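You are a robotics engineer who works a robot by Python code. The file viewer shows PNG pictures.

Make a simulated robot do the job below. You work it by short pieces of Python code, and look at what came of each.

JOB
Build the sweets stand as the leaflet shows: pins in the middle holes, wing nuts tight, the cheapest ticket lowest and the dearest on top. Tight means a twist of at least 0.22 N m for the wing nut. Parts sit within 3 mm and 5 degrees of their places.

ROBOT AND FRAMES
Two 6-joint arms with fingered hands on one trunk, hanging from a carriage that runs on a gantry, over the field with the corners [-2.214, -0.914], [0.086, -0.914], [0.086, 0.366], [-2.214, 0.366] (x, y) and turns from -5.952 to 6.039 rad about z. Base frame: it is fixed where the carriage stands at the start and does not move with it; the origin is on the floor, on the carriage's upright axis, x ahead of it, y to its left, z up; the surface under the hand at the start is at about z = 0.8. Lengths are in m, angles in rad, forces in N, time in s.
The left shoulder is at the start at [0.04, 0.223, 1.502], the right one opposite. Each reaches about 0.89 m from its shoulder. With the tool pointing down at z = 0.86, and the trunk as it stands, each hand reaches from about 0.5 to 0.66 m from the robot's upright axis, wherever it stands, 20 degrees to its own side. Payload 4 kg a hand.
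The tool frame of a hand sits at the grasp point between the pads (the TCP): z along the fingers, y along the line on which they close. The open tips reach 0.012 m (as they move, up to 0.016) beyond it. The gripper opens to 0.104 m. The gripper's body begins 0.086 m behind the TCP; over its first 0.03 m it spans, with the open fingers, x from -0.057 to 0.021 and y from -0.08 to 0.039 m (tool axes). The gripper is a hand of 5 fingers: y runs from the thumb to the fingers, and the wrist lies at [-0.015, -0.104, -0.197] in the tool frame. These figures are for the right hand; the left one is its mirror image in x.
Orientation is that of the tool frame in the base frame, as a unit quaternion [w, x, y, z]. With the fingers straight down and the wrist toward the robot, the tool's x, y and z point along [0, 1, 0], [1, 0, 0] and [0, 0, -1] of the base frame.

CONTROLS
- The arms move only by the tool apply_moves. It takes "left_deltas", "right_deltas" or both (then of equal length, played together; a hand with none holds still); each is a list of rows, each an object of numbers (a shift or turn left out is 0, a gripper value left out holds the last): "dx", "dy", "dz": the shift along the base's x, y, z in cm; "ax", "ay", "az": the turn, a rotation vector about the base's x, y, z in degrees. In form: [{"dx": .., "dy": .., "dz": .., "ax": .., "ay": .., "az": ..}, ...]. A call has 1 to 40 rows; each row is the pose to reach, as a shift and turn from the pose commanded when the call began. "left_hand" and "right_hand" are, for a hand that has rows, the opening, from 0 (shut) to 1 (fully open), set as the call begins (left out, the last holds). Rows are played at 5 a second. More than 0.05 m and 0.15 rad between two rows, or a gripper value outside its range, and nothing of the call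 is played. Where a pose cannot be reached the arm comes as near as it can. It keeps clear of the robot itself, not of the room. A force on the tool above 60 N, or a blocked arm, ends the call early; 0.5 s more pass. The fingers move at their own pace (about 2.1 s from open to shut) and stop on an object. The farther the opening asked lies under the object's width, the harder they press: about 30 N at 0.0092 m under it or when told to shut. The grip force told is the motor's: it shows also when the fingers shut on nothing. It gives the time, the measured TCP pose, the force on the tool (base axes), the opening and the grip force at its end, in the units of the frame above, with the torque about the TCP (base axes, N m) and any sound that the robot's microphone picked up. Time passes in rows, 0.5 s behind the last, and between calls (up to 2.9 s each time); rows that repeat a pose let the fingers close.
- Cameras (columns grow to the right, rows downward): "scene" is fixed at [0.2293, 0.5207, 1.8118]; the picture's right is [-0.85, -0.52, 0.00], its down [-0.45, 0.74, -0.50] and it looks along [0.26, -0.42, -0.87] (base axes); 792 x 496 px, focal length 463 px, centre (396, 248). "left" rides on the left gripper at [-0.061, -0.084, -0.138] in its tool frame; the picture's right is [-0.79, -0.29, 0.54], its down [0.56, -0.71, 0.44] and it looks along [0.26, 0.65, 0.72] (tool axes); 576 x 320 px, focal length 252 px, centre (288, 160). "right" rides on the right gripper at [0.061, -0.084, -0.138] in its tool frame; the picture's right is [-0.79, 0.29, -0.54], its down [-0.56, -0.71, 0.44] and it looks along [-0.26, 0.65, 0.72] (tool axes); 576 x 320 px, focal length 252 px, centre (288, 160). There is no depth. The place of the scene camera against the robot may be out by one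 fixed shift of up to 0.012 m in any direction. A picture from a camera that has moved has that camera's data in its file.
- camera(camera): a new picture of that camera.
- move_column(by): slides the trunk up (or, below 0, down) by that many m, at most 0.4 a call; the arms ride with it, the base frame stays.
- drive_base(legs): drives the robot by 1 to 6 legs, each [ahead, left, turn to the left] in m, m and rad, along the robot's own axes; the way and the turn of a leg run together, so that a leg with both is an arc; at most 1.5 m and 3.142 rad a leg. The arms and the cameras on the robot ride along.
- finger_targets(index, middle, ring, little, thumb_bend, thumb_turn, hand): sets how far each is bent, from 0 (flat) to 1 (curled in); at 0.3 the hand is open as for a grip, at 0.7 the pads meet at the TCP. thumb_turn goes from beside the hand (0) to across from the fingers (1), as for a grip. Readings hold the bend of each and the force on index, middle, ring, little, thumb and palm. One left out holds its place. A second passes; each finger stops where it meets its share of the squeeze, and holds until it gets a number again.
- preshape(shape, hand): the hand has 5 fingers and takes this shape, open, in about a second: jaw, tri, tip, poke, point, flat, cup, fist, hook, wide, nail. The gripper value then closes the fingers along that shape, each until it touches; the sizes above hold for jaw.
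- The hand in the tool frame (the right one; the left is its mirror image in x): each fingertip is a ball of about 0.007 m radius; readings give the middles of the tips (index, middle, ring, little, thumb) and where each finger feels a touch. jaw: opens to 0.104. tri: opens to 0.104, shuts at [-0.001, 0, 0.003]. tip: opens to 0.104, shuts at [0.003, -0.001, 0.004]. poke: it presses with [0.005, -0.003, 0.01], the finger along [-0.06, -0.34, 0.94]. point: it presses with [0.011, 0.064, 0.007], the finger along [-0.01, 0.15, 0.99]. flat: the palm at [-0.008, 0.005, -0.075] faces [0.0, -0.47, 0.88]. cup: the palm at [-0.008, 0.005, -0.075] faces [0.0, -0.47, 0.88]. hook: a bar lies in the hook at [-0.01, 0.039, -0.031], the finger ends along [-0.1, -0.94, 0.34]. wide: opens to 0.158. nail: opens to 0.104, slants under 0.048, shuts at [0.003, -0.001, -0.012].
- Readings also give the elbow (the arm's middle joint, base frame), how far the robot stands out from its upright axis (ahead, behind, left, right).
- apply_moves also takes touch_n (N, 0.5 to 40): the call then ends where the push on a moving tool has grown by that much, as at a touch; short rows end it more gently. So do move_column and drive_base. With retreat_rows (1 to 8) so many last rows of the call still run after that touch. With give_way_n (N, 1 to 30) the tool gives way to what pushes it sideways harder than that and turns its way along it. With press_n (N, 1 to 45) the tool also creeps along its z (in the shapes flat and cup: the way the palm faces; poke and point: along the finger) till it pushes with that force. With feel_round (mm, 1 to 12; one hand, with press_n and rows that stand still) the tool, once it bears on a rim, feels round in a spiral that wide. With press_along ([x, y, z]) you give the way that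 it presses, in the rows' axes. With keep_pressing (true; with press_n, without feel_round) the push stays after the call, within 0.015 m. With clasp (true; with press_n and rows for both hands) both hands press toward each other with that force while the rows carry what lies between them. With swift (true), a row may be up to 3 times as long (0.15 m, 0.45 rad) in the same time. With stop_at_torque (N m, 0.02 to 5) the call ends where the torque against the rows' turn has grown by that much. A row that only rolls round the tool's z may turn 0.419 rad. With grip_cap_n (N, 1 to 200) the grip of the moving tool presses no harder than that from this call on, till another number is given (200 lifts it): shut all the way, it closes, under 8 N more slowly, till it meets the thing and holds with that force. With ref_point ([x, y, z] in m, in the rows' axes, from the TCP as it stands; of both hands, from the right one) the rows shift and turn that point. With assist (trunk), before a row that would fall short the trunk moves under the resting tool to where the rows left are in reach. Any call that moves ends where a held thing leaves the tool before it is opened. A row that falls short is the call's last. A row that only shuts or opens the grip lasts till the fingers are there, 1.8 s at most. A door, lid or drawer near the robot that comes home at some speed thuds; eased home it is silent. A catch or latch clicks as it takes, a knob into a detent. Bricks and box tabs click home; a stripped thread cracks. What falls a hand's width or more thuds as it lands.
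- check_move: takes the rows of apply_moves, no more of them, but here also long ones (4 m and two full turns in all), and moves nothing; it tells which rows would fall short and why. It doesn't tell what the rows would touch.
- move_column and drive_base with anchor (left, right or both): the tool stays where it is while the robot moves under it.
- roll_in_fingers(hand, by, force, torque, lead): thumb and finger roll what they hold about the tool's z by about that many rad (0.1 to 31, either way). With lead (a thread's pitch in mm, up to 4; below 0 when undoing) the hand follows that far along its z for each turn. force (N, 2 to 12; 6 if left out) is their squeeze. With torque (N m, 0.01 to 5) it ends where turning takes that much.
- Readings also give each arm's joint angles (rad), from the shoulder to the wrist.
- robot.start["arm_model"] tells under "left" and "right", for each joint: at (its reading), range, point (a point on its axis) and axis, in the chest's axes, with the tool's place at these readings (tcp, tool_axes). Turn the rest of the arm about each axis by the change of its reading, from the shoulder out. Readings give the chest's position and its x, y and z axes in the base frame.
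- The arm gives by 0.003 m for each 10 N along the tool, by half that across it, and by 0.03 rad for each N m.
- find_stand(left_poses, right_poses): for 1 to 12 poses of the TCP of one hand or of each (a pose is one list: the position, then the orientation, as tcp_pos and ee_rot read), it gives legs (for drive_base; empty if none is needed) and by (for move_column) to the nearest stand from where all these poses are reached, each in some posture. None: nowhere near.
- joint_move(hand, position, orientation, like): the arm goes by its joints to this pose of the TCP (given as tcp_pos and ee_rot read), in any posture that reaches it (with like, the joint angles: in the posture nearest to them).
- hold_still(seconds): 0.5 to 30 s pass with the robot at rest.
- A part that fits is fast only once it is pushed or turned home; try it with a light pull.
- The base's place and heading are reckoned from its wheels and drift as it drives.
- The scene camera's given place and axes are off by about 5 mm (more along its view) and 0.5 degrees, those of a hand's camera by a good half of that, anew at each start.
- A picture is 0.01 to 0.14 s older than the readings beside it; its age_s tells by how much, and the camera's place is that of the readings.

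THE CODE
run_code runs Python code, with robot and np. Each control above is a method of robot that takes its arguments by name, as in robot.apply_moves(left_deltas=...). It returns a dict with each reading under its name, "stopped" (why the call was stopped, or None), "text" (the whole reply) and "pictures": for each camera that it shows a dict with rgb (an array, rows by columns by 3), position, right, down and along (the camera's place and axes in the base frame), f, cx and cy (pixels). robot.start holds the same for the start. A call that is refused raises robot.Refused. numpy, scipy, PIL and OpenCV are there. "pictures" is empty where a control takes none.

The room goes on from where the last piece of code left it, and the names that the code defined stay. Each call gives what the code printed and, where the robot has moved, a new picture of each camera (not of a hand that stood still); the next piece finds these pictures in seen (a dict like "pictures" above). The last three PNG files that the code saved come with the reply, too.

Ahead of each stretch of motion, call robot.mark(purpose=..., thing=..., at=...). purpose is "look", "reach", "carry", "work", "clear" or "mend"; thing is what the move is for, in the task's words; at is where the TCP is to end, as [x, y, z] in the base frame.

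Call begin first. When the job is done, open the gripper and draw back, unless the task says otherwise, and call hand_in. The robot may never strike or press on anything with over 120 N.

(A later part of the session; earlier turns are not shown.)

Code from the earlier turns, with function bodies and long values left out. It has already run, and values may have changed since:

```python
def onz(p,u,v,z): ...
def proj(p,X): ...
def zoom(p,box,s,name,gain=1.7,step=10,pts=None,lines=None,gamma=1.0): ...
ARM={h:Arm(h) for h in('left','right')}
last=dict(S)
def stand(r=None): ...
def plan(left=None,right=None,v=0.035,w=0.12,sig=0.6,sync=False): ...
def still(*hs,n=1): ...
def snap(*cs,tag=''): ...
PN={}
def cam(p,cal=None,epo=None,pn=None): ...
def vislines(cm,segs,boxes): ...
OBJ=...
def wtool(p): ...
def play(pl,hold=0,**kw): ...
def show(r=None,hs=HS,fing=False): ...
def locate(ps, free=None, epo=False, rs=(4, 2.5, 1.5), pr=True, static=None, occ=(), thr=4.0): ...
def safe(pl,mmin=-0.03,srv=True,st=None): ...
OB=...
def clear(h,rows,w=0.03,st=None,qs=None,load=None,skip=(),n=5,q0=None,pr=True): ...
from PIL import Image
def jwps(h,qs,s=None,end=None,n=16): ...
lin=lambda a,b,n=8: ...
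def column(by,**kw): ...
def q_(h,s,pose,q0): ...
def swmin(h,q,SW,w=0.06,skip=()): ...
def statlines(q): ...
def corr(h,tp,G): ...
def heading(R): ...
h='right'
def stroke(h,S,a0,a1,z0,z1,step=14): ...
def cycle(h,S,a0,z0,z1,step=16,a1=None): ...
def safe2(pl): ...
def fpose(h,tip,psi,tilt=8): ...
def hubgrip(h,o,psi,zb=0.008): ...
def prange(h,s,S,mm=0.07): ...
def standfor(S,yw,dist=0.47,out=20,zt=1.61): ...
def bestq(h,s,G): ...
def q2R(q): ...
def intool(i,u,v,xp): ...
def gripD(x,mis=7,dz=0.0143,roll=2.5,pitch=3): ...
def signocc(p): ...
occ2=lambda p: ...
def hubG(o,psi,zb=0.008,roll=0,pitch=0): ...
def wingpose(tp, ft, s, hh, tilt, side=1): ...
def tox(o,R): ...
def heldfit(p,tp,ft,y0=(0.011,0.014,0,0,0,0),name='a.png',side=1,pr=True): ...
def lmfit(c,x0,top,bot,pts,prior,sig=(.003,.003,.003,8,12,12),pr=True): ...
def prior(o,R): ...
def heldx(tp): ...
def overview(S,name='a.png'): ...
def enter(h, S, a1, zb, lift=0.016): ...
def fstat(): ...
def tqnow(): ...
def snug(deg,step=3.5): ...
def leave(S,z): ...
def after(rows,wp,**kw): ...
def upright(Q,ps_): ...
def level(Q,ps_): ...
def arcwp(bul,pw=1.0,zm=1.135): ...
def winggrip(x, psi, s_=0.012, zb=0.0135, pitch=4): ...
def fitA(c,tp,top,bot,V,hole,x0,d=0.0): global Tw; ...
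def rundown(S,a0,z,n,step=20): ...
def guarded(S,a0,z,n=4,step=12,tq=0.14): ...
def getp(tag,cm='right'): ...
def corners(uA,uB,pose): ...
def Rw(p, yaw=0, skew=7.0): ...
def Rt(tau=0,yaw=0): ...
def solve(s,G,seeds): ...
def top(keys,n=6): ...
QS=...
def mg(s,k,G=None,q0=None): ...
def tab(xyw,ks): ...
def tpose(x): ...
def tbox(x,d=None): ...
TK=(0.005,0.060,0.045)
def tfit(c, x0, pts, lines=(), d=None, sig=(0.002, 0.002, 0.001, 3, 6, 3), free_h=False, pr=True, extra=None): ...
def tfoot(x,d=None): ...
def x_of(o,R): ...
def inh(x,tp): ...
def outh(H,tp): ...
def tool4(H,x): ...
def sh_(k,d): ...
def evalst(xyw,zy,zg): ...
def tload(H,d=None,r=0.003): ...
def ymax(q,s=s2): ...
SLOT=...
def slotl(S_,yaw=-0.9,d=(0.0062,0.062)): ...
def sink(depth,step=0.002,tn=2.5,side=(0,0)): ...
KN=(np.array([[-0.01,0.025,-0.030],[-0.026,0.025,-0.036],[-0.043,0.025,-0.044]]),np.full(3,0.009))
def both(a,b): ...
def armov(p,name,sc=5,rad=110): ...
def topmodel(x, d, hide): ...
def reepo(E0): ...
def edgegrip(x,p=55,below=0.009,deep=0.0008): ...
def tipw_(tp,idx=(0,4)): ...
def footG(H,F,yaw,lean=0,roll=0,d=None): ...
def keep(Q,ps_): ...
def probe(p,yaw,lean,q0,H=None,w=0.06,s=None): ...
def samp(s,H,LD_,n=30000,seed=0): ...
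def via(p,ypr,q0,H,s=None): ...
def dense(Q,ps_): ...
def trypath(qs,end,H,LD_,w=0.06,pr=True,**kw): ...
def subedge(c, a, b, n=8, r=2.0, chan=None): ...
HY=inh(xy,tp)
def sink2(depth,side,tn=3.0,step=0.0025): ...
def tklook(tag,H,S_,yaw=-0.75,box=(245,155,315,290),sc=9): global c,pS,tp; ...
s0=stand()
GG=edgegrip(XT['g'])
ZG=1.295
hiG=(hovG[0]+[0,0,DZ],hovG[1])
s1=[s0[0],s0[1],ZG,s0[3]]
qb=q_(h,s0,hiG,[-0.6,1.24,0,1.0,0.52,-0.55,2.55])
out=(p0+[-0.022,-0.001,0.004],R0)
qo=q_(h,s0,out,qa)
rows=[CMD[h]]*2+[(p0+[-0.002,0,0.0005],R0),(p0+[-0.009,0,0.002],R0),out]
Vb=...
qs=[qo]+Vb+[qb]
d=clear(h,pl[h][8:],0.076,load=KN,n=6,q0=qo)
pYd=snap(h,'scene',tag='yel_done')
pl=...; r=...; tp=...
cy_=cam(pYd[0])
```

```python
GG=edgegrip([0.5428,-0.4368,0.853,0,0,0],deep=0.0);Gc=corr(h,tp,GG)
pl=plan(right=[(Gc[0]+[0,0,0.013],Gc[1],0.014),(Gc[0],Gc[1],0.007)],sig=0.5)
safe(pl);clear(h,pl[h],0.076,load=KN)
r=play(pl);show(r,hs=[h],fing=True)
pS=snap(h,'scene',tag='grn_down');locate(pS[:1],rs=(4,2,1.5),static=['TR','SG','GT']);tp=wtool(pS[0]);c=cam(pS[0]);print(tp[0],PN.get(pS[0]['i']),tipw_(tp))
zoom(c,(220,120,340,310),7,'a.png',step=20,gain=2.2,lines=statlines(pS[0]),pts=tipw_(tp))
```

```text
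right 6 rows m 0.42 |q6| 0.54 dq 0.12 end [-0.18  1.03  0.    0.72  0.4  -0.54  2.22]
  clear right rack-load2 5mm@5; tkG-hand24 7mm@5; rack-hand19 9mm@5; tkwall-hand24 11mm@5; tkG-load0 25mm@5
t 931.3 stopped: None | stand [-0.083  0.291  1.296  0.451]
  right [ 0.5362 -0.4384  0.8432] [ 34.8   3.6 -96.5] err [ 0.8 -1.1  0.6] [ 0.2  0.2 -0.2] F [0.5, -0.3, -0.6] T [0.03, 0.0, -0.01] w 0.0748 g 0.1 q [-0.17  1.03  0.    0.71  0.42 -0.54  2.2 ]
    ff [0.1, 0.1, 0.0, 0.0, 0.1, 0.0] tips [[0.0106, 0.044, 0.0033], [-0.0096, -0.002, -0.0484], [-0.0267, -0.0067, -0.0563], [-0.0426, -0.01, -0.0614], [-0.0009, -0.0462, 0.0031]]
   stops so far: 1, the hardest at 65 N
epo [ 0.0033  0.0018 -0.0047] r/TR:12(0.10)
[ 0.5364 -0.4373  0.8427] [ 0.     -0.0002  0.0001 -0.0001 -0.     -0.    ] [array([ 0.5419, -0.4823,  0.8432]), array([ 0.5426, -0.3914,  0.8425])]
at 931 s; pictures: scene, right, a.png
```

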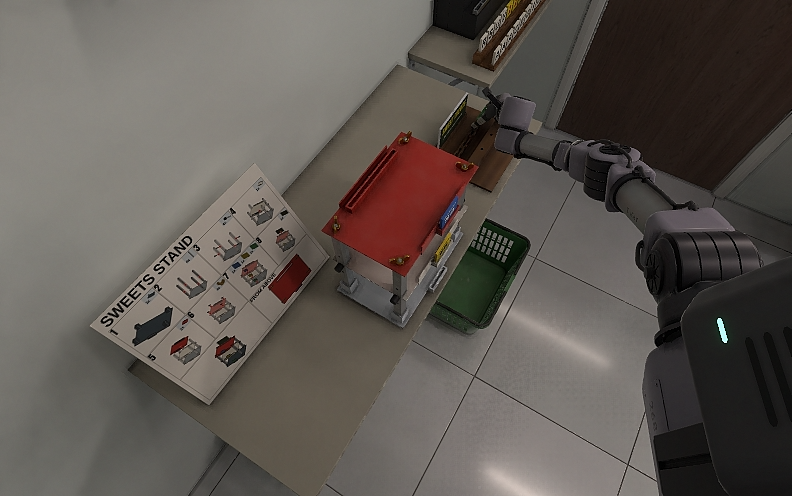

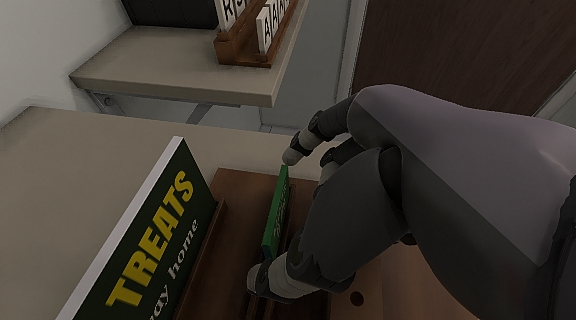

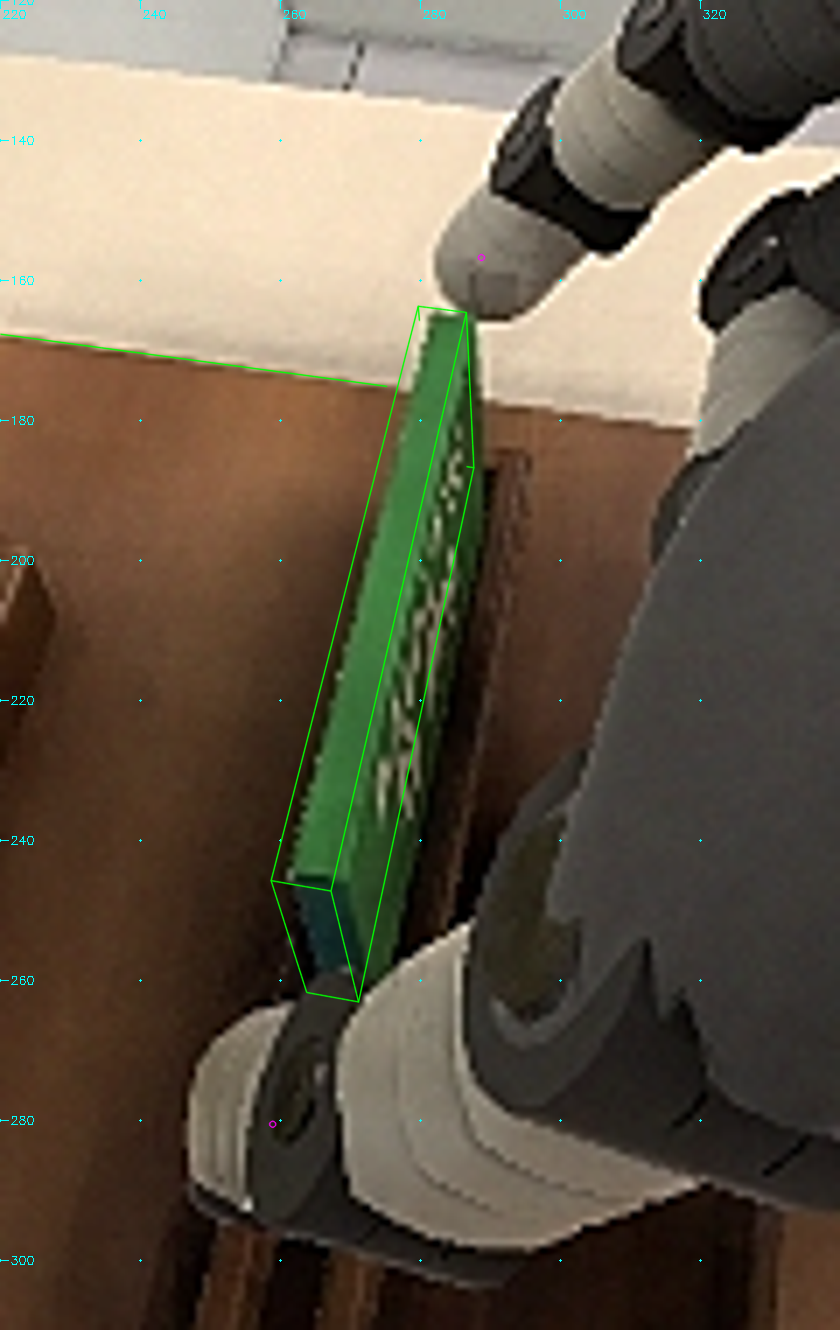

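```python
r=play(still(h,n=6),right_hand=0.0,grip_cap_n=6);show(r,hs=[h],fing=True);print(r.get('right_touch'))
pGs=snap(h,'scene',tag='grn_shut');OBJ['GT'][3]=pGs[1]['i'];OB.pop('tkG')
locate(pGs[:1],rs=(4,2,1.5),static=['TR','SG']);tp0=wtool(pGs[0]);HG=inh([0.5417,-0.4368,0.853,0,0,0],tp0)
if min(r['right_finger forces'][0],r['right_finger forces'][4])>3 and r['right_width']>0.05:
    robot.mark(purpose='carry',thing='ticket MINTS 5',at=[0.403,0.064,0.845])
    r=column(float(1.385-stand()[2]));show(r,hs=[h],fing=True)
    pS=snap(h,'scene',tag='grn_up');locate(pS[:1],rs=(4,2,1.5),static=['TR','SG']);tp=wtool(pS[0]);c=cam(pS[0])
    Image.fromarray(np.hstack([zoom(c,(240,155,310,285),9,None,step=10,gain=2.2),zoom(c,(240,155,310,285),9,None,step=10,gain=2.2,lines=vislines(c,*tbox(outh(HG,tp))))])).save('a.png')
```

```text
t 933.4 stopped: None | stand [-0.083  0.291  1.296  0.451]
  right [ 0.5366 -0.4383  0.8437] [ 34.8   3.7 -96.6] err [ 1.2 -1.   1.1] [ 0.2  0.2 -0.3] F [-0.3, -0.5, 0.9] T [0.01, 0.0, 0.04] w 0.0563 g 6.0 q [-0.17  1.03  0.    0.71  0.42 -0.54  2.2 ]
    ff [5.5, 0.0, 0.1, 0.1, 5.6, 0.0] tips [[0.0096, 0.0326, 0.0038], [-0.0106, -0.0022, -0.0571], [-0.0265, -0.006, -0.0655], [-0.0424, -0.0097, -0.0692], [0.0005, -0.0367, 0.0037]]
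   stops so far: 1, the hardest at 65 N
[[0.0078, 0.029, 0.0045], None, None, None, [0.0, -0.031, 0.0034]]
epo [ 0.0033  0.0018 -0.0047] r/TR:12(0.14) r/SG:9(0.19)
t 935.1 stopped: None | stand [-0.084  0.292  1.385  0.451]
  left [0.3893 0.7327 1.0156] [-23.8  50.1  93.5] err [-0.9  2.5 -0.9] [-0.1 -0.  -0. ] F [0.2, -0.9, 0.1] T [0.03, -0.02, 0.01] w 0.0657 g 0.0 q [ 0.58  0.01  0.    1.46  0.3  -1.79  1.57]
  right [ 0.5355 -0.4374  0.9316] [ 34.9   3.7 -96.4] err [ 0.1 -0.1 -0. ] [ 0.3  0.1 -0.2] F [-0.6, -1.1, 1.0] T [0.0, 0.01, 0.0] w 0.0556 g 6.1 q [-0.17  1.03  0.    0.71  0.42 -0.54  2.2 ]
   stops so far: 1, the hardest at 65 N
t 935.1 stopped: None | stand [-0.084  0.292  1.385  0.451]
  right [ 0.5355 -0.4374  0.9316] [ 34.9   3.7 -96.4] err [ 0.1 -0.1 -0. ] [ 0.3  0.1 -0.2] F [-0.6, -1.1, 1.0] T [0.0, 0.01, 0.0] w 0.0556 g 6.1 q [-0.17  1.03  0.    0.71  0.42 -0.54  2.2 ]
    ff [5.6, 0.0, 0.0, 0.1, 5.6, 0.0] tips [[0.0083, 0.0342, 0.0036], [-0.0104, -0.0012, -0.0592], [-0.0264, -0.0043, -0.0652], [-0.0431, -0.0079, -0.0702], [0.0005, -0.0367, 0.0037]]
   stops so far: 1, the hardest at 65 N
epo [ 0.0033  0.0018 -0.0047] r/TR:7(0.24) r/SG:15(0.18)
at 935 s; pictures: scene, right, left, a.png
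```

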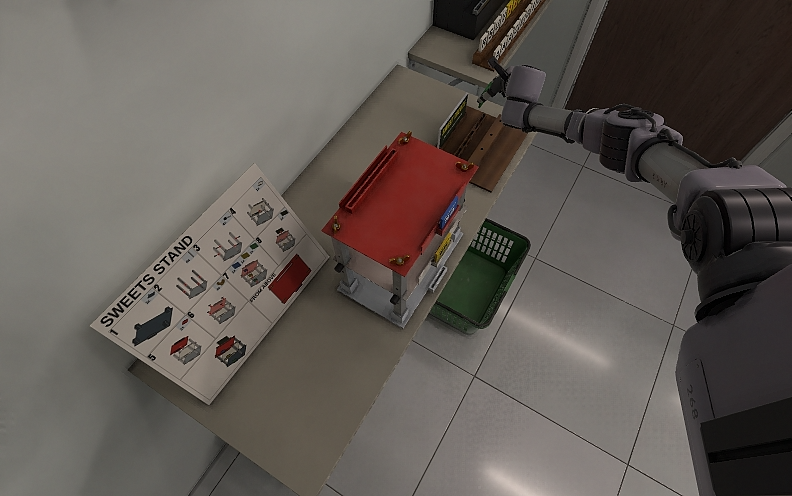

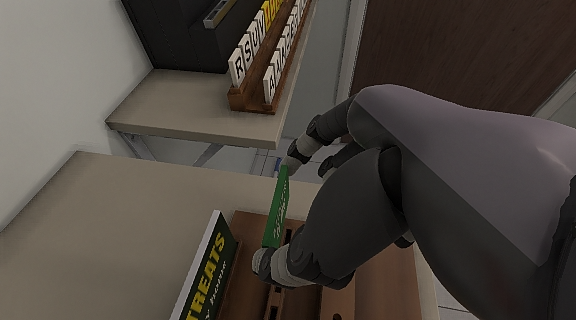

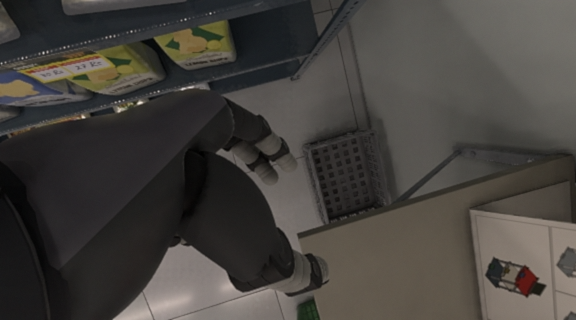

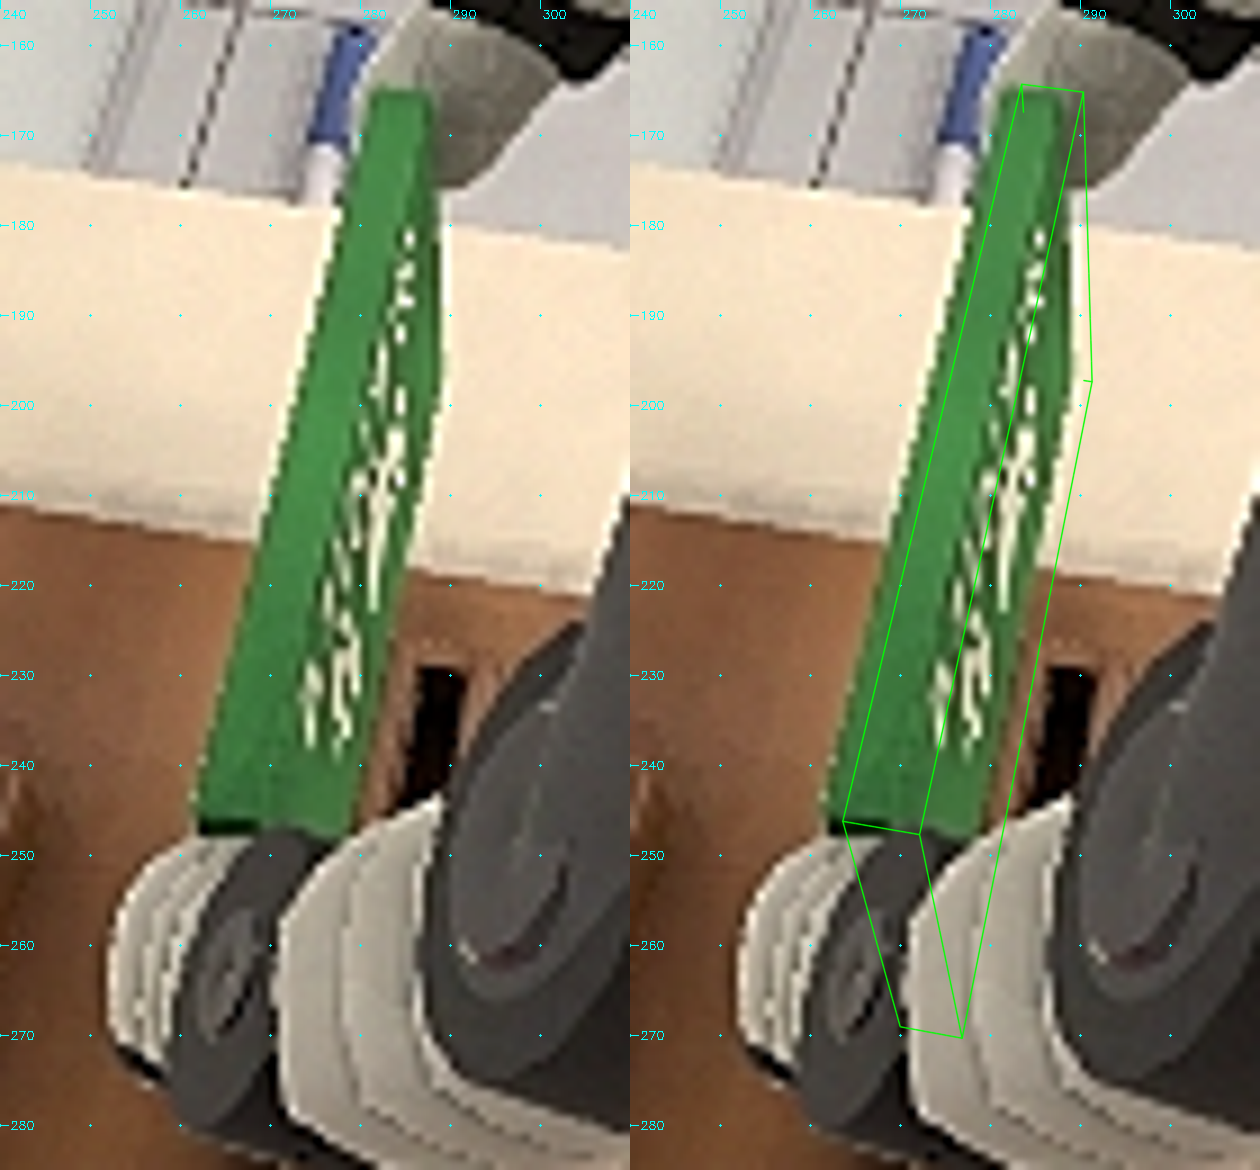

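```python
GC=[-1,1,0]
def edgefit(c,x0,chan,pr=True,bf=True,sig=(.002,.0007,.0004,2,5,0.7)):
    x=np.array(x0)
    for it,r_ in enumerate((3.0,1.3)):
        o,R=tpose(x);P=lambda a:proj(c,o+R@np.array([a[0]*TK[0]/2,a[1]*TK[1]/2,-a[2]*TK[2]]))
        def E(a,b,t0,t1,n,r=r_):A,B=P(a),P(b);return (a,b,subedge(c,A+(B-A)*t0,A+(B-A)*t1,n,r=r,chan=chan))
        ln=[E((1,-1,0),(1,1,0),0.13,0.95,8),E((-1,-1,0),(-1,-1,1),0.45,0.85,4),E((1,-1,0),(-1,-1,0),0.35,0.65,2),E((1,1,0),(-1,1,0),0.3,0.7,2,r=1.2)]
        if bf:ln.append(E((-1,-1,1),(-1,1,1),0.06,0.55,7))
        x=tfit(c,x0,[],ln,sig=sig,pr=pr and it==1)
    return x
x0=outh(HG,tp)+[0.0016,0,0,0,0,0]
xg=edgefit(c,x0,GC);HG=inh(xg,tp);print(tfoot(xg),HG[0],HY[0])
zoom(c,(245,155,305,260),10,'a.png',step=10,gain=2.2,lines=vislines(c,*tbox(xg)))
s0=stand();LD=both(tload(HG),KN)
Gpre=footG(HG,SLOT['base']+[-0.017,-0.004,0.012],-0.75);Gat=footG(HG,SLOT['base']+[0,0,0.0035],-0.75);Gin=footG(HG,SLOT['base']+[0,0,-0.015],-0.75)
for nm,G_ in(('pre',Gpre),('at',Gat),('in',Gin)):
    q=q_(h,s0,G_,QS['gs']);print(nm,G_[0],np.round(q,2),round(ARM[h].margin(q),2),end='');clear(h,[G_],0.07,st=s0,qs=[q],load=KN)
qa=np.array(last[h+'_joint angles']);qb=q_(h,s0,Gpre,QS['gs'])
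VG=[via([0.455,-0.33,0.91],(3,7,-6),[-0.7,1.1,0,1.3,0.1,-0.9,2.8],HG),via([0.365,-0.185,0.89],(6,7,-8),Vb[1],HG),via([0.34,-0.055,0.88],(4,3,-2),Vb[0],HG)]
plg=trypath([qa]+VG+[qb],Gpre,HG,LD)
```

```text
[ 0.5421 -0.4359  0.941  -0.0267 -0.5546  0.5957] +- [0.0001 0.0002 0.0004 0.2092 0.1921 0.3995] h 0.0450 cost 1.0 [-0.1  0.2  0.2  0.2  0.2 -0.2 -0.2 -0.2 -0.1  0.3 -0.1 -0.1 -0.2 -0.3 -0.   0.3 -0.4 -0.1 -0.1 -0.1 -0.1  0.6  0.2 -0.1  0.  -0.3 -0.  -0.1  0.7  0. ]
[ 0.5425 -0.4354  0.896 ] [ 0.0098 -0.001  -0.0045] [ 0.0093 -0.001  -0.0032]
pre [0.3863 0.0602 0.8692] [-0.32 -0.    0.    1.78 -0.82 -1.42  2.48] 0.2  clear right shelfH-hand27 28mm@0; tkY-hand27 34mm@0; shelf-hand26 36mm@0; redTl-hand40 36mm@0; shelf2-hand27 40mm@0
at [0.4033 0.0642 0.8607] [-0.27  0.01  0.    1.71 -0.81 -1.41  2.49] 0.21  clear right shelfH-hand27 19mm@0; shelf-hand27 22mm@0; tkY-hand27 25mm@0; redTl-hand40 27mm@0; shelf2-hand27 27mm@0
in [0.4033 0.0642 0.8422] [-0.26  0.01  0.    1.64 -0.81 -1.37  2.54] 0.21  clear right baseH-hand0 14mm@0; base-hand0 26mm@0; shelfH-hand28 28mm@0; shelf-hand27 30mm@0; table-hand0 33mm@0
[0.455, -0.33, 0.91] [-0.9   1.22  0.    1.44  0.15 -0.88  2.97] e 0.000
[0.365, -0.185, 0.89] [-0.87  0.86  0.    1.85 -0.23 -1.29  2.88] e 0.000
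[0.34, -0.055, 0.88] [-0.65  0.36  0.    1.96 -0.53 -1.39  2.59] e 0.000
  right 24 rows m -0.00 |q6| 0.54 dq 0.20 end [-0.32 -0.    0.    1.78 -0.82 -1.42  2.48]
  clear right baseH-load3 15mm@23; shelfH-hand27 28mm@23; table-load3 33mm@23; tkY-hand27 33mm@23; base-load19 34mm@23
[ 0.5349 -0.4378  0.9337] [ 0.1 -0.7  0.1]
[ 0.5262 -0.4317  0.9556] [-0.1 -0.1 -2.6]
[ 0.5023 -0.3895  0.9455] [ 1.1  2.9 -4.7]
[ 0.4693 -0.3468  0.9199] [ 2.5  5.9 -5.6]
[ 0.4339 -0.3027  0.9006] [ 3.9  7.9 -6.8]
[ 0.401  -0.2538  0.8912] [ 5.2  8.3 -7.9]
[ 0.373  -0.201   0.8897] [ 5.9  7.4 -8.1]
[ 0.3506 -0.1455  0.8886] [ 5.8  5.9 -6.4]
[ 0.3399 -0.0873  0.8838] [ 4.9  4.1 -3.5]
[ 0.3488 -0.0294  0.8762] [ 2.7  2.1 -1.4]
[0.3707 0.0253 0.8704] [ 0.3  0.6 -0.5]
[0.3854 0.0581 0.8692] [-0.7  0.  -0. ]
at 935 s; pictures: scene, a.png
```

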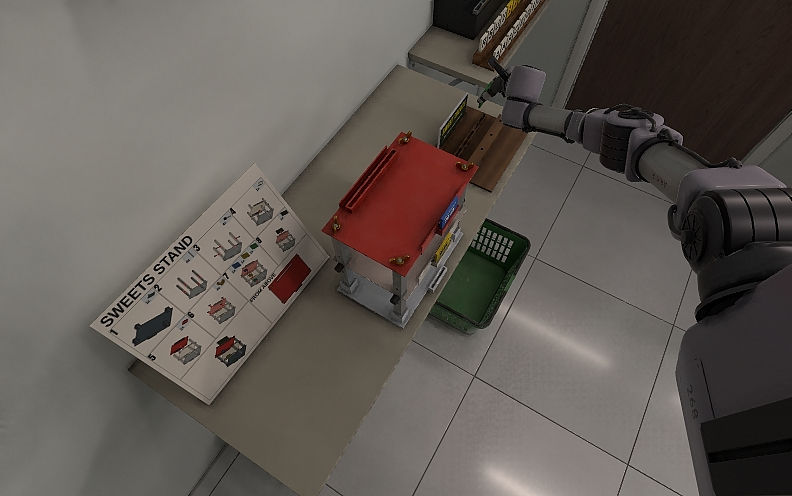

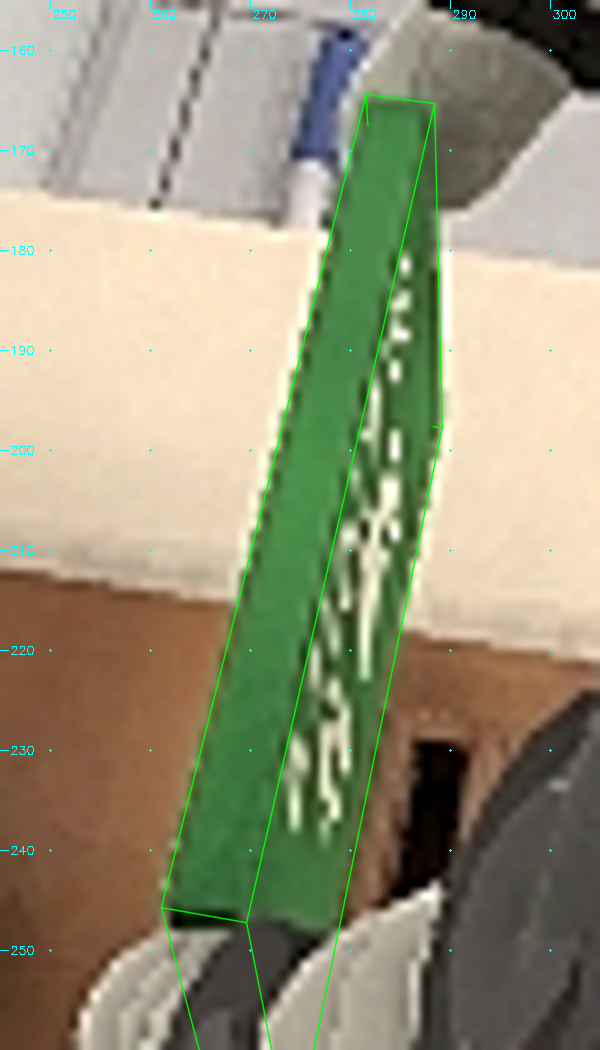

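```python
Gpre=footG(HG,SLOT['base']+[-0.023,-0.003,0.011],-0.75);qb=q_(h,s0,Gpre,QS['gs'])
VG=[np.array([-0.7,1.1,0,1.38,0.1,-0.93,2.76]),np.array([-0.84,0.85,0,1.84,-0.23,-1.3,2.84]),VG[2]]
plg=trypath([qa]+VG+[qb],Gpre,HG,LD)
d=clear(h,plg[h],0.06,load=LD,skip=('baseH',),n=6)
```

```text
right 23 rows m 0.14 |q6| 0.54 dq 0.16 end [-0.33 -0.01  0.    1.78 -0.83 -1.42  2.48]
  clear right baseH-load3 18mm@22; rack-load19 28mm@6; redT-hand40 28mm@10; table-load19 32mm@22; nutNR-hand40 33mm@10
[ 0.535  -0.4362  0.9322] [ 0.2 -0.5  0.1]
[ 0.5256 -0.4101  0.936 ] [ 1.4  2.3 -3.1]
[ 0.5009 -0.3599  0.9224] [ 3.2  5.7 -6.3]
[ 0.4687 -0.3123  0.9056] [ 4.6  7.7 -8.1]
[ 0.433  -0.2654  0.8952] [ 5.6  8.5 -9.2]
[ 0.397  -0.2177  0.8916] [ 6.2  8.  -9.3]
[ 0.365  -0.1672  0.8904] [ 6.2  6.7 -7.8]
[ 0.3442 -0.1117  0.8866] [ 5.5  5.  -4.9]
[ 0.3423 -0.0531  0.8796] [ 3.8  2.9 -2.1]
[0.3579 0.0039 0.872 ] [ 1.2  1.1 -0.8]
[0.3764 0.0515 0.8685] [-0.5  0.1 -0.1]
[0.3803 0.0612 0.8682] [-0.8  0.  -0. ]
  clear right rack-load19 28mm@6; redT-hand40 28mm@10; table-load19 32mm@22; nutNR-hand40 33mm@10; shelfH-hand27 34mm@22; post-1-1-hand40 35mm@10
at 935 s; pictures: scene
```

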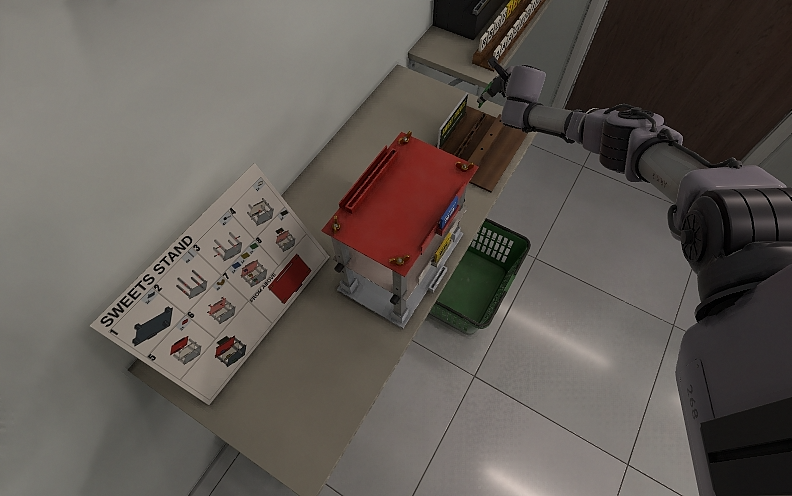

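```python
r=play(plg);show(r,hs=[h],fing=True)
pS=snap(h,'scene',tag='grn_pre');locate(pS[:1],rs=(5,3,2,1.5),static=['B','SHs','S-1-1','S1-1','S-11']);tp=wtool(pS[0]);c=cam(pS[0]);print(tp[0],PN.get(pS[0]['i']),tfoot(outh(HG,tp)))
Image.fromarray(np.hstack([zoom(c,(225,155,305,295),9,None,step=10,gain=1.8),zoom(c,(225,155,305,295),9,None,step=10,gain=1.8,lines=slotl(SLOT['base'],-0.75)+vislines(c,*tbox(outh(HG,tp))))])).save('a.png')
```

```text
t 940.1 stopped: None | stand [-0.083  0.292  1.385  0.451]
  right [0.3793 0.0606 0.8684] [ 34.2   3.4 -97. ] err [-1.  -0.6  0.2] [0.3 0.2 0.2] F [0.6, -0.2, 0.5] T [-0.02, 0.02, 0.0] w 0.0556 g 5.7 q [-0.35 -0.01  0.    1.8  -0.82 -1.41  2.48]
    ff [5.7, 0.0, 0.0, 0.0, 5.7, 0.1] tips [[0.0083, 0.0342, 0.0036], [-0.0104, -0.0012, -0.0592], [-0.0264, -0.0043, -0.0652], [-0.0436, -0.0072, -0.0693], [-0.0007, -0.0364, 0.0031]]
   stops so far: 1, the hardest at 65 N
epo [ 0.0033  0.0018 -0.0047] r/B:45(0.32) r/S1-1:3(0.29) r/S-1-1:16(0.34) r/SHs:24(0.14)
[0.3794 0.0611 0.869 ] [ 0.     -0.001   0.0011 -0.0004  0.0003 -0.0003] [0.3848 0.0611 0.8333]
at 940 s; pictures: scene, right, a.png
```

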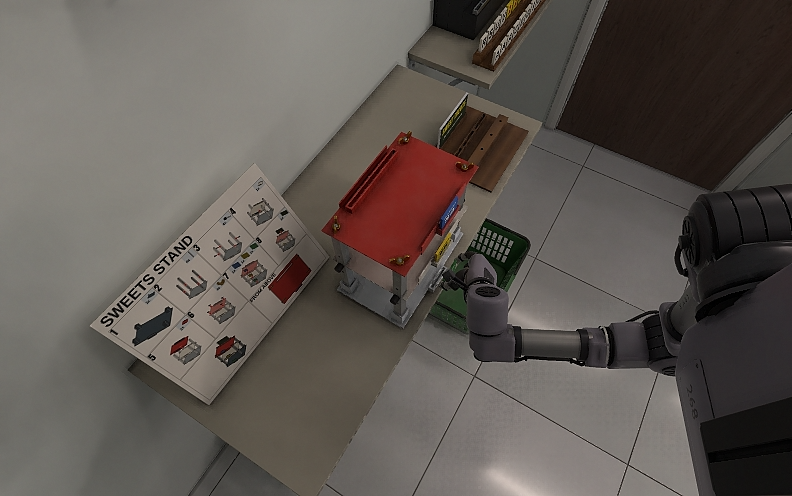

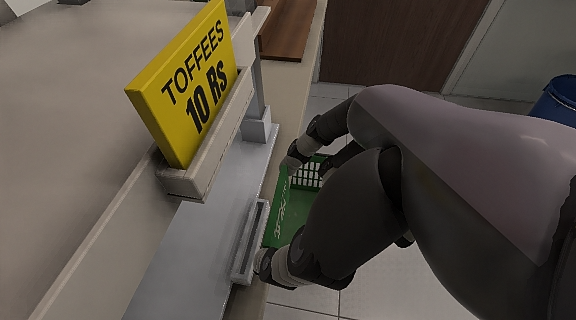

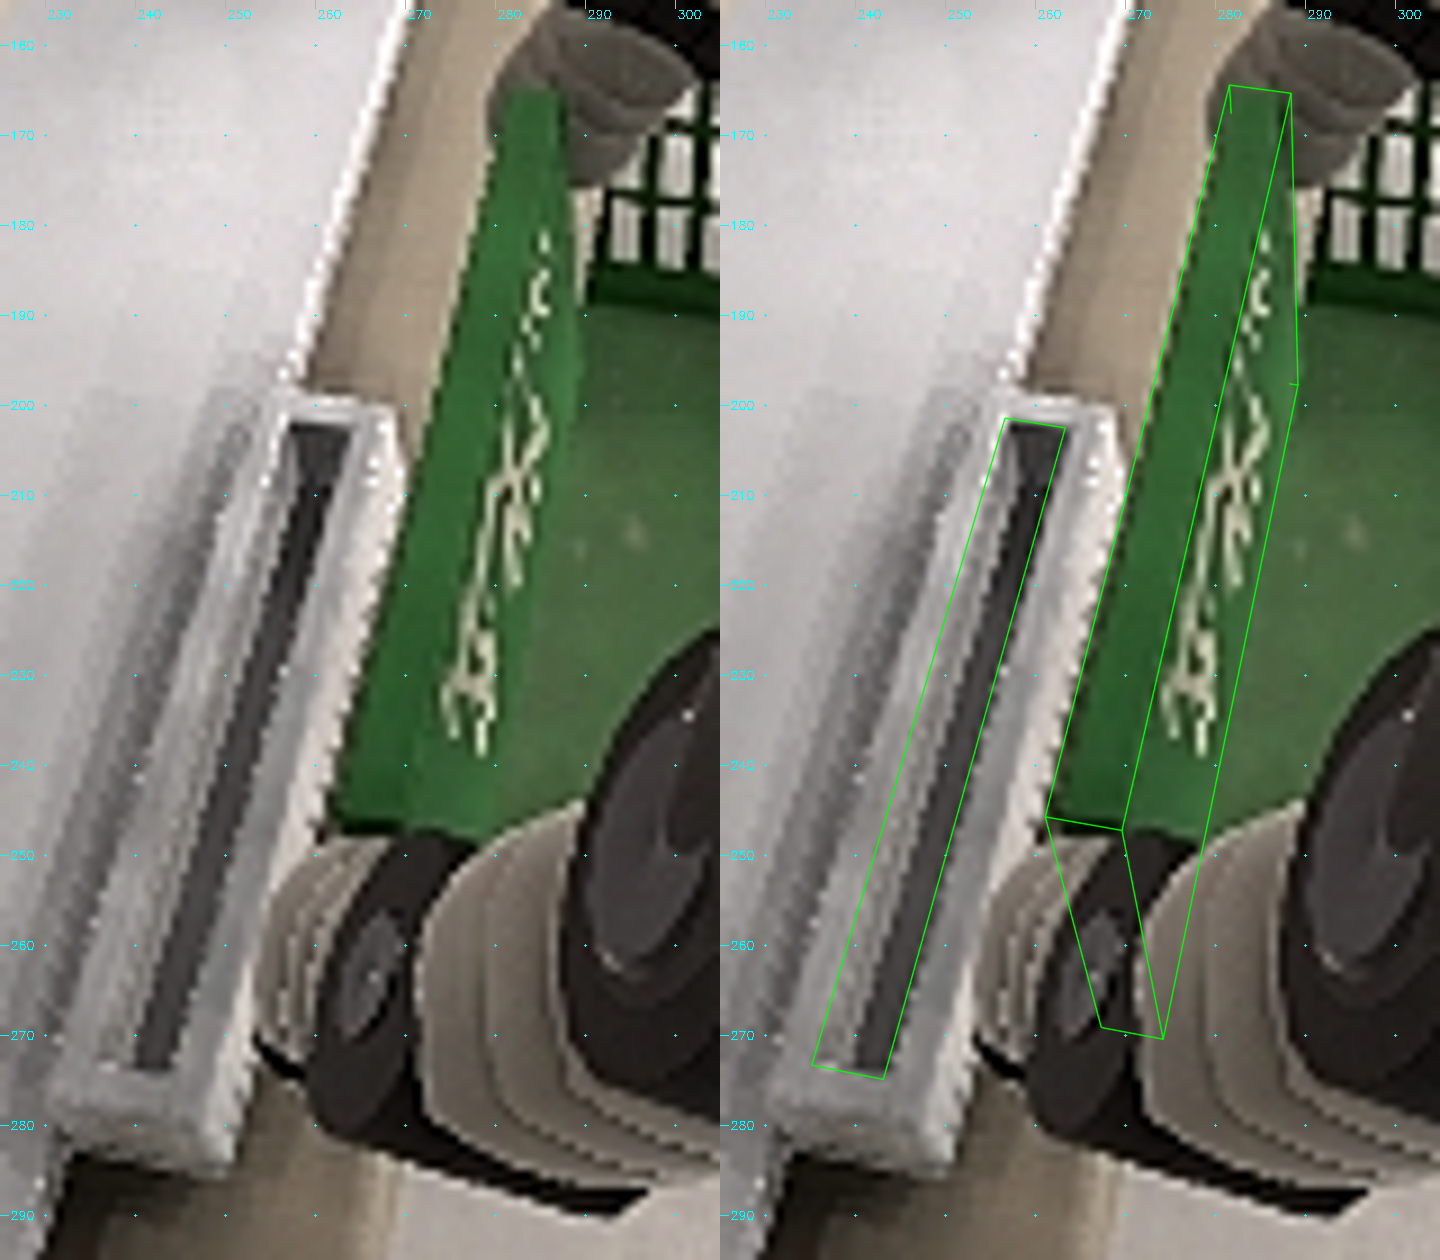

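```python
ef=subedge(c,(263,206),(244.3,271),7,r=1.3);Fq=np.array([onz(c,*u,0.8215) for u in ef]);print(Fq[:,:2])
print(onz(c,260.5,202.0,0.8215),onz(c,241,274.3,0.8215),onz(c,257,201.7,0.8215))
xg=edgefit(c,outh(HG,tp),GC,bf=False);print(tfoot(xg))
HG=inh(xg,tp)
SLOT['base']=np.array([Fq[:,0].mean()+0.003,(onz(c,260.5,202.0,0.8215)[1]+onz(c,241,274.3,0.8215)[1])/2,0.8215]);print(SLOT['base'])
G=footG(HG,SLOT['base']+[-0.0004,0,0.0035],-0.75);Gc=corr(h,tp,G)
pl=plan(right=[(Gc[0]+[-0.003,0,0.005],Gc[1],0.007),(Gc[0],Gc[1],0.004)],sig=0.5);safe(pl);clear(h,pl[h],0.06,load=KN,n=3)
r=play(pl);show(r,hs=[h],fing=True)
def tklook(tag,H,S_,yaw=-0.75,box=(245,155,315,290),sc=9):
    global pS,tp,c
    pS=snap(h,'scene',tag=tag);locate(pS[:1],rs=(3,2,1.5),static=['B','SHs','S-1-1','S1-1'],pr=False);tp=wtool(pS[0]);c=cam(pS[0]);print(tp[0],PN.get(pS[0]['i']),'foot',tfoot(outh(H,tp)))
    Image.fromarray(np.hstack([zoom(c,box,sc,None,step=10,gain=1.8),zoom(c,box,sc,None,step=10,gain=1.8,lines=slotl(S_,yaw)+vislines(c,*tbox(outh(H,tp))))])).save('a.png')
tklook('grn_at',HG,SLOT['base'])
```

```text
[[0.4045 0.0365]
 [0.4048 0.0472]
 [0.4051 0.0572]
 [0.4053 0.0667]
 [0.4053 0.0757]
 [0.4053 0.0842]
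 [0.4057 0.0922]]
[0.408  0.0329 0.8215] [0.4078 0.0949 0.8215] [0.4111 0.0331 0.8215]
[ 0.3847  0.0609  0.8782 -0.0531  0.2398  0.3761] +- [0.0001 0.0002 0.0004 0.2848 0.4972 0.4218] h 0.0450 cost 1.0 [ 0.3 -0.1  0.3 -0.1 -0.1 -0.1  0.2 -0.1 -0.2 -0.4 -0.5  0.8 -0.1  0.1 -0.5  0.5 -0.1  0.  -0.1  0.2  0.   0.1  0. ]
[0.3845 0.0612 0.8332]
[0.4082 0.0639 0.8215]
  right 7 rows m 0.19 |q6| 1.42 dq 0.02 end [-0.26  0.01  0.    1.7  -0.82 -1.42  2.51]
  clear right shelfH-hand27 19mm@4; shelf-hand27 22mm@6; tkY-hand27 25mm@4
t 941.7 stopped: None | stand [-0.083  0.292  1.385  0.451]
  right [0.403  0.0644 0.8605] [ 34.6   3.  -98. ] err [-0.4  0.2  0.6] [ 0.2  0.1 -0.1] F [-0.8, -0.1, -0.3] T [0.01, 0.03, 0.03] w 0.0556 g 6.1 q [-0.27  0.01  0.    1.72 -0.81 -1.42  2.5 ]
    ff [5.6, 0.0, 0.0, 0.1, 5.6, 0.0] tips [[0.0083, 0.0342, 0.0036], [-0.0104, -0.0012, -0.0592], [-0.0264, -0.0043, -0.0652], [-0.0436, -0.0072, -0.0693], [0.0002, -0.0359, 0.0028]]
   stops so far: 1, the hardest at 65 N
[0.404  0.0648 0.8611] [ 0.0005 -0.0001  0.0002 -0.0002 -0.0002  0.0004] foot [0.4093 0.0645 0.8254]
at 942 s; pictures: scene, right, a.png
```

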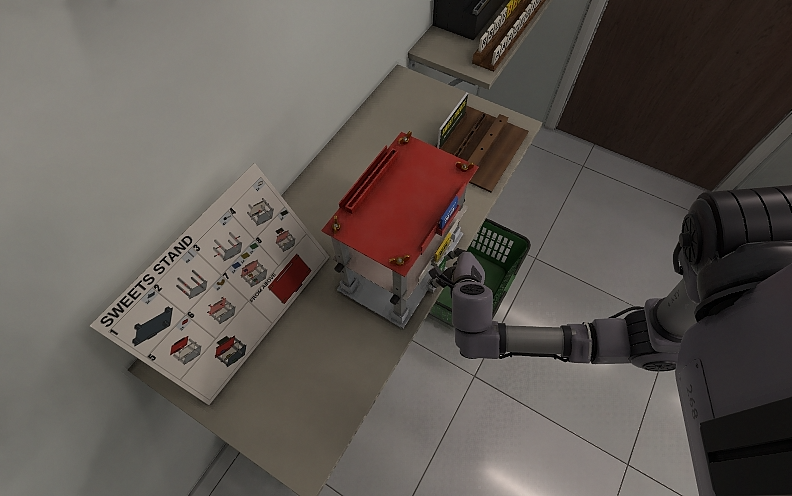

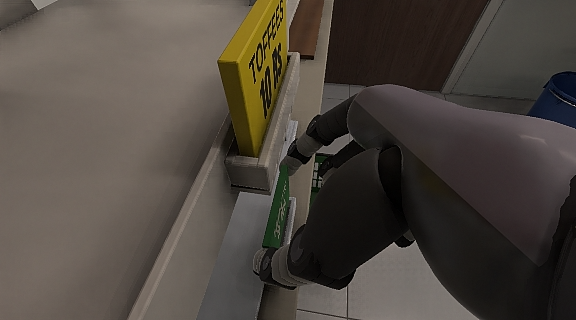

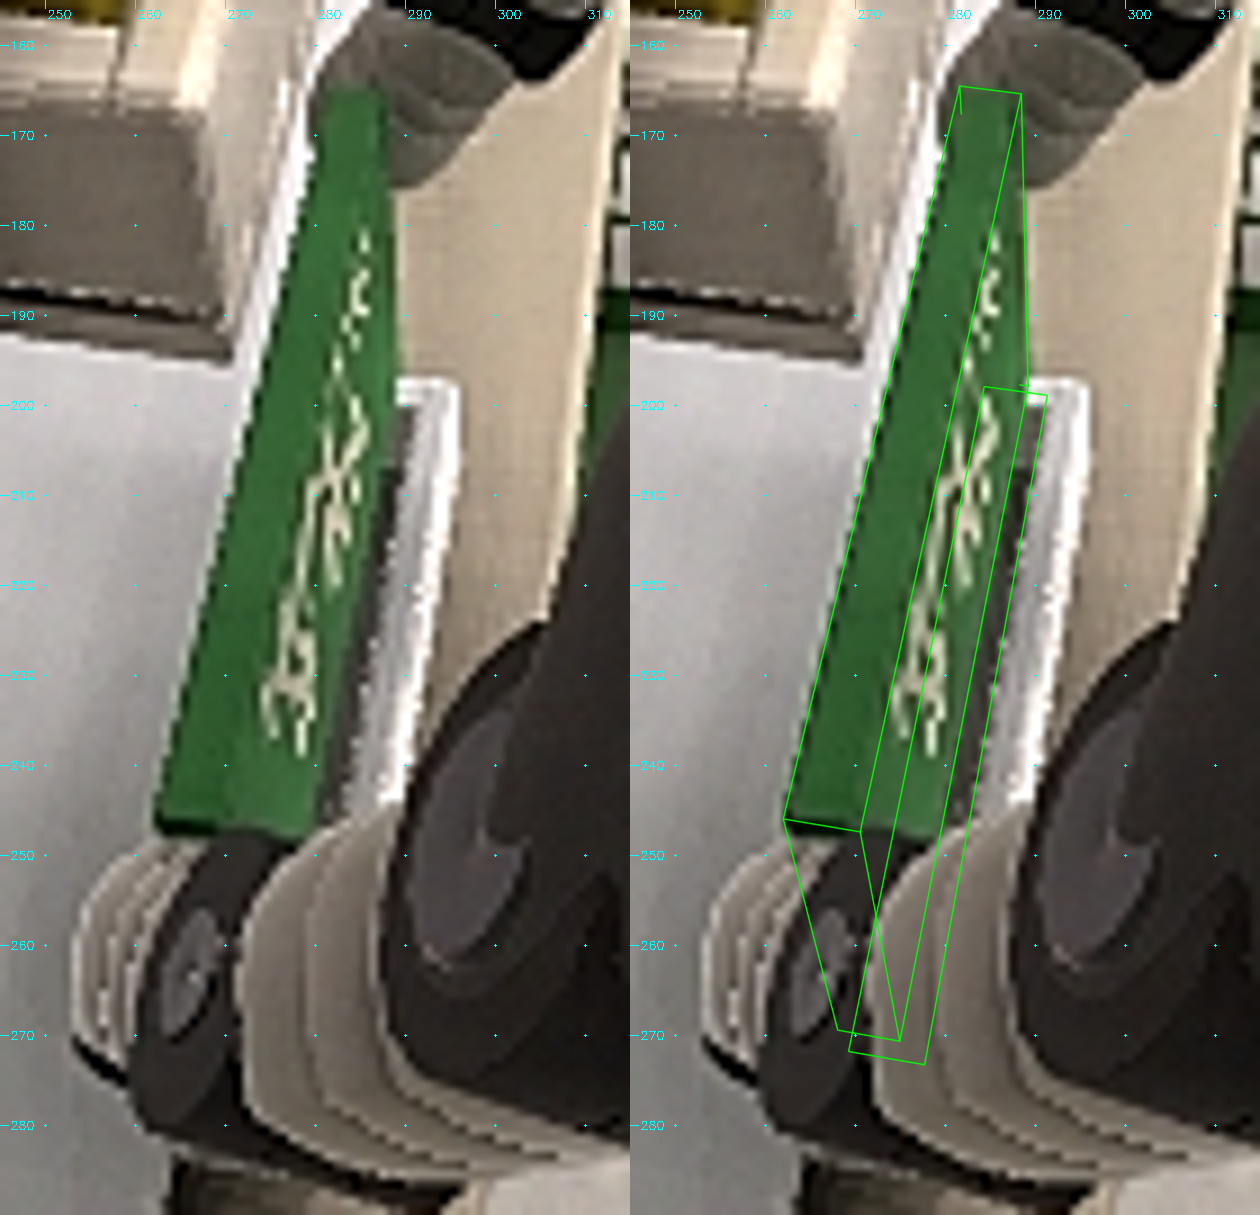

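```python
xg=edgefit(c,outh(HG,tp),GC);F_=tfoot(xg);HG=inh(xg,tp)
ef=subedge(c,(290.8,204),(283.4,243),7,r=1.2);Fq=np.array([onz(c,*u,0.8215) for u in ef]);print(Fq[:,:2])
yend=onz(c,290.5,199.9,0.8215)[1];tgt=np.array([Fq[:,0].mean()+0.0031+(0.064-Fq[:,1].mean())*0.013,yend+0.031]);side=tgt-F_[:2];print(F_,tgt,side)
if np.abs(side).max()<0.0025:
    r=sink2(0.0185,side)
    tklook('grn_in',HG,SLOT['base'])
```

```text
[ 0.4091  0.0644  0.8704 -1.0127  0.0289  0.246 ] +- [0.0001 0.0002 0.0004 0.208  0.1926 0.3977] h 0.0450 cost 1.1 [-0.1  0.6  0.2 -0.1 -0.1 -0.5  0.2  0.2 -0.1 -0.2 -0.3 -0.4  0.   0.   0.3 -0.1  0.1  0.8  0.4  0.  -0.4 -0.1 -0.1 -0.  -0.2 -0.   0.   0.   0.5  0. ]
[[0.4044 0.038 ]
 [0.4048 0.0442]
 [0.4049 0.0503]
 [0.4045 0.0562]
 [0.4051 0.0618]
 [0.4049 0.0672]
 [0.4051 0.0725]]
[0.4091 0.0646 0.8254] [0.408 0.065] [-0.0011  0.0004]
sank 18.4 mm
t 944.0 stopped: None | stand [-0.083  0.292  1.385  0.451]
  right [0.4035 0.0648 0.8421] [ 34.6   3.1 -98. ] err [1.2 0.1 0.7] [ 0.3  0.1 -0. ] F [-0.3, 0.2, -1.0] T [0.06, 0.0, 0.03] w 0.0558 g 6.0 q [-0.27  0.01  0.    1.65 -0.82 -1.38  2.54]
    ff [5.4, 0.0, 0.0, 0.0, 5.6, 0.0] tips [[0.0083, 0.0342, 0.0036], [-0.0104, -0.0012, -0.0592], [-0.0264, -0.0043, -0.0652], [-0.0436, -0.0072, -0.0693], [0.001, -0.0353, 0.0033]]
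   stops so far: 1, the hardest at 65 N
[0.4037 0.0655 0.8413] [ 0.0007  0.0002 -0.0003  0.0002  0.0001  0.0006] foot [0.4089 0.0654 0.8056]
at 944 s; pictures: scene, right, a.png
```

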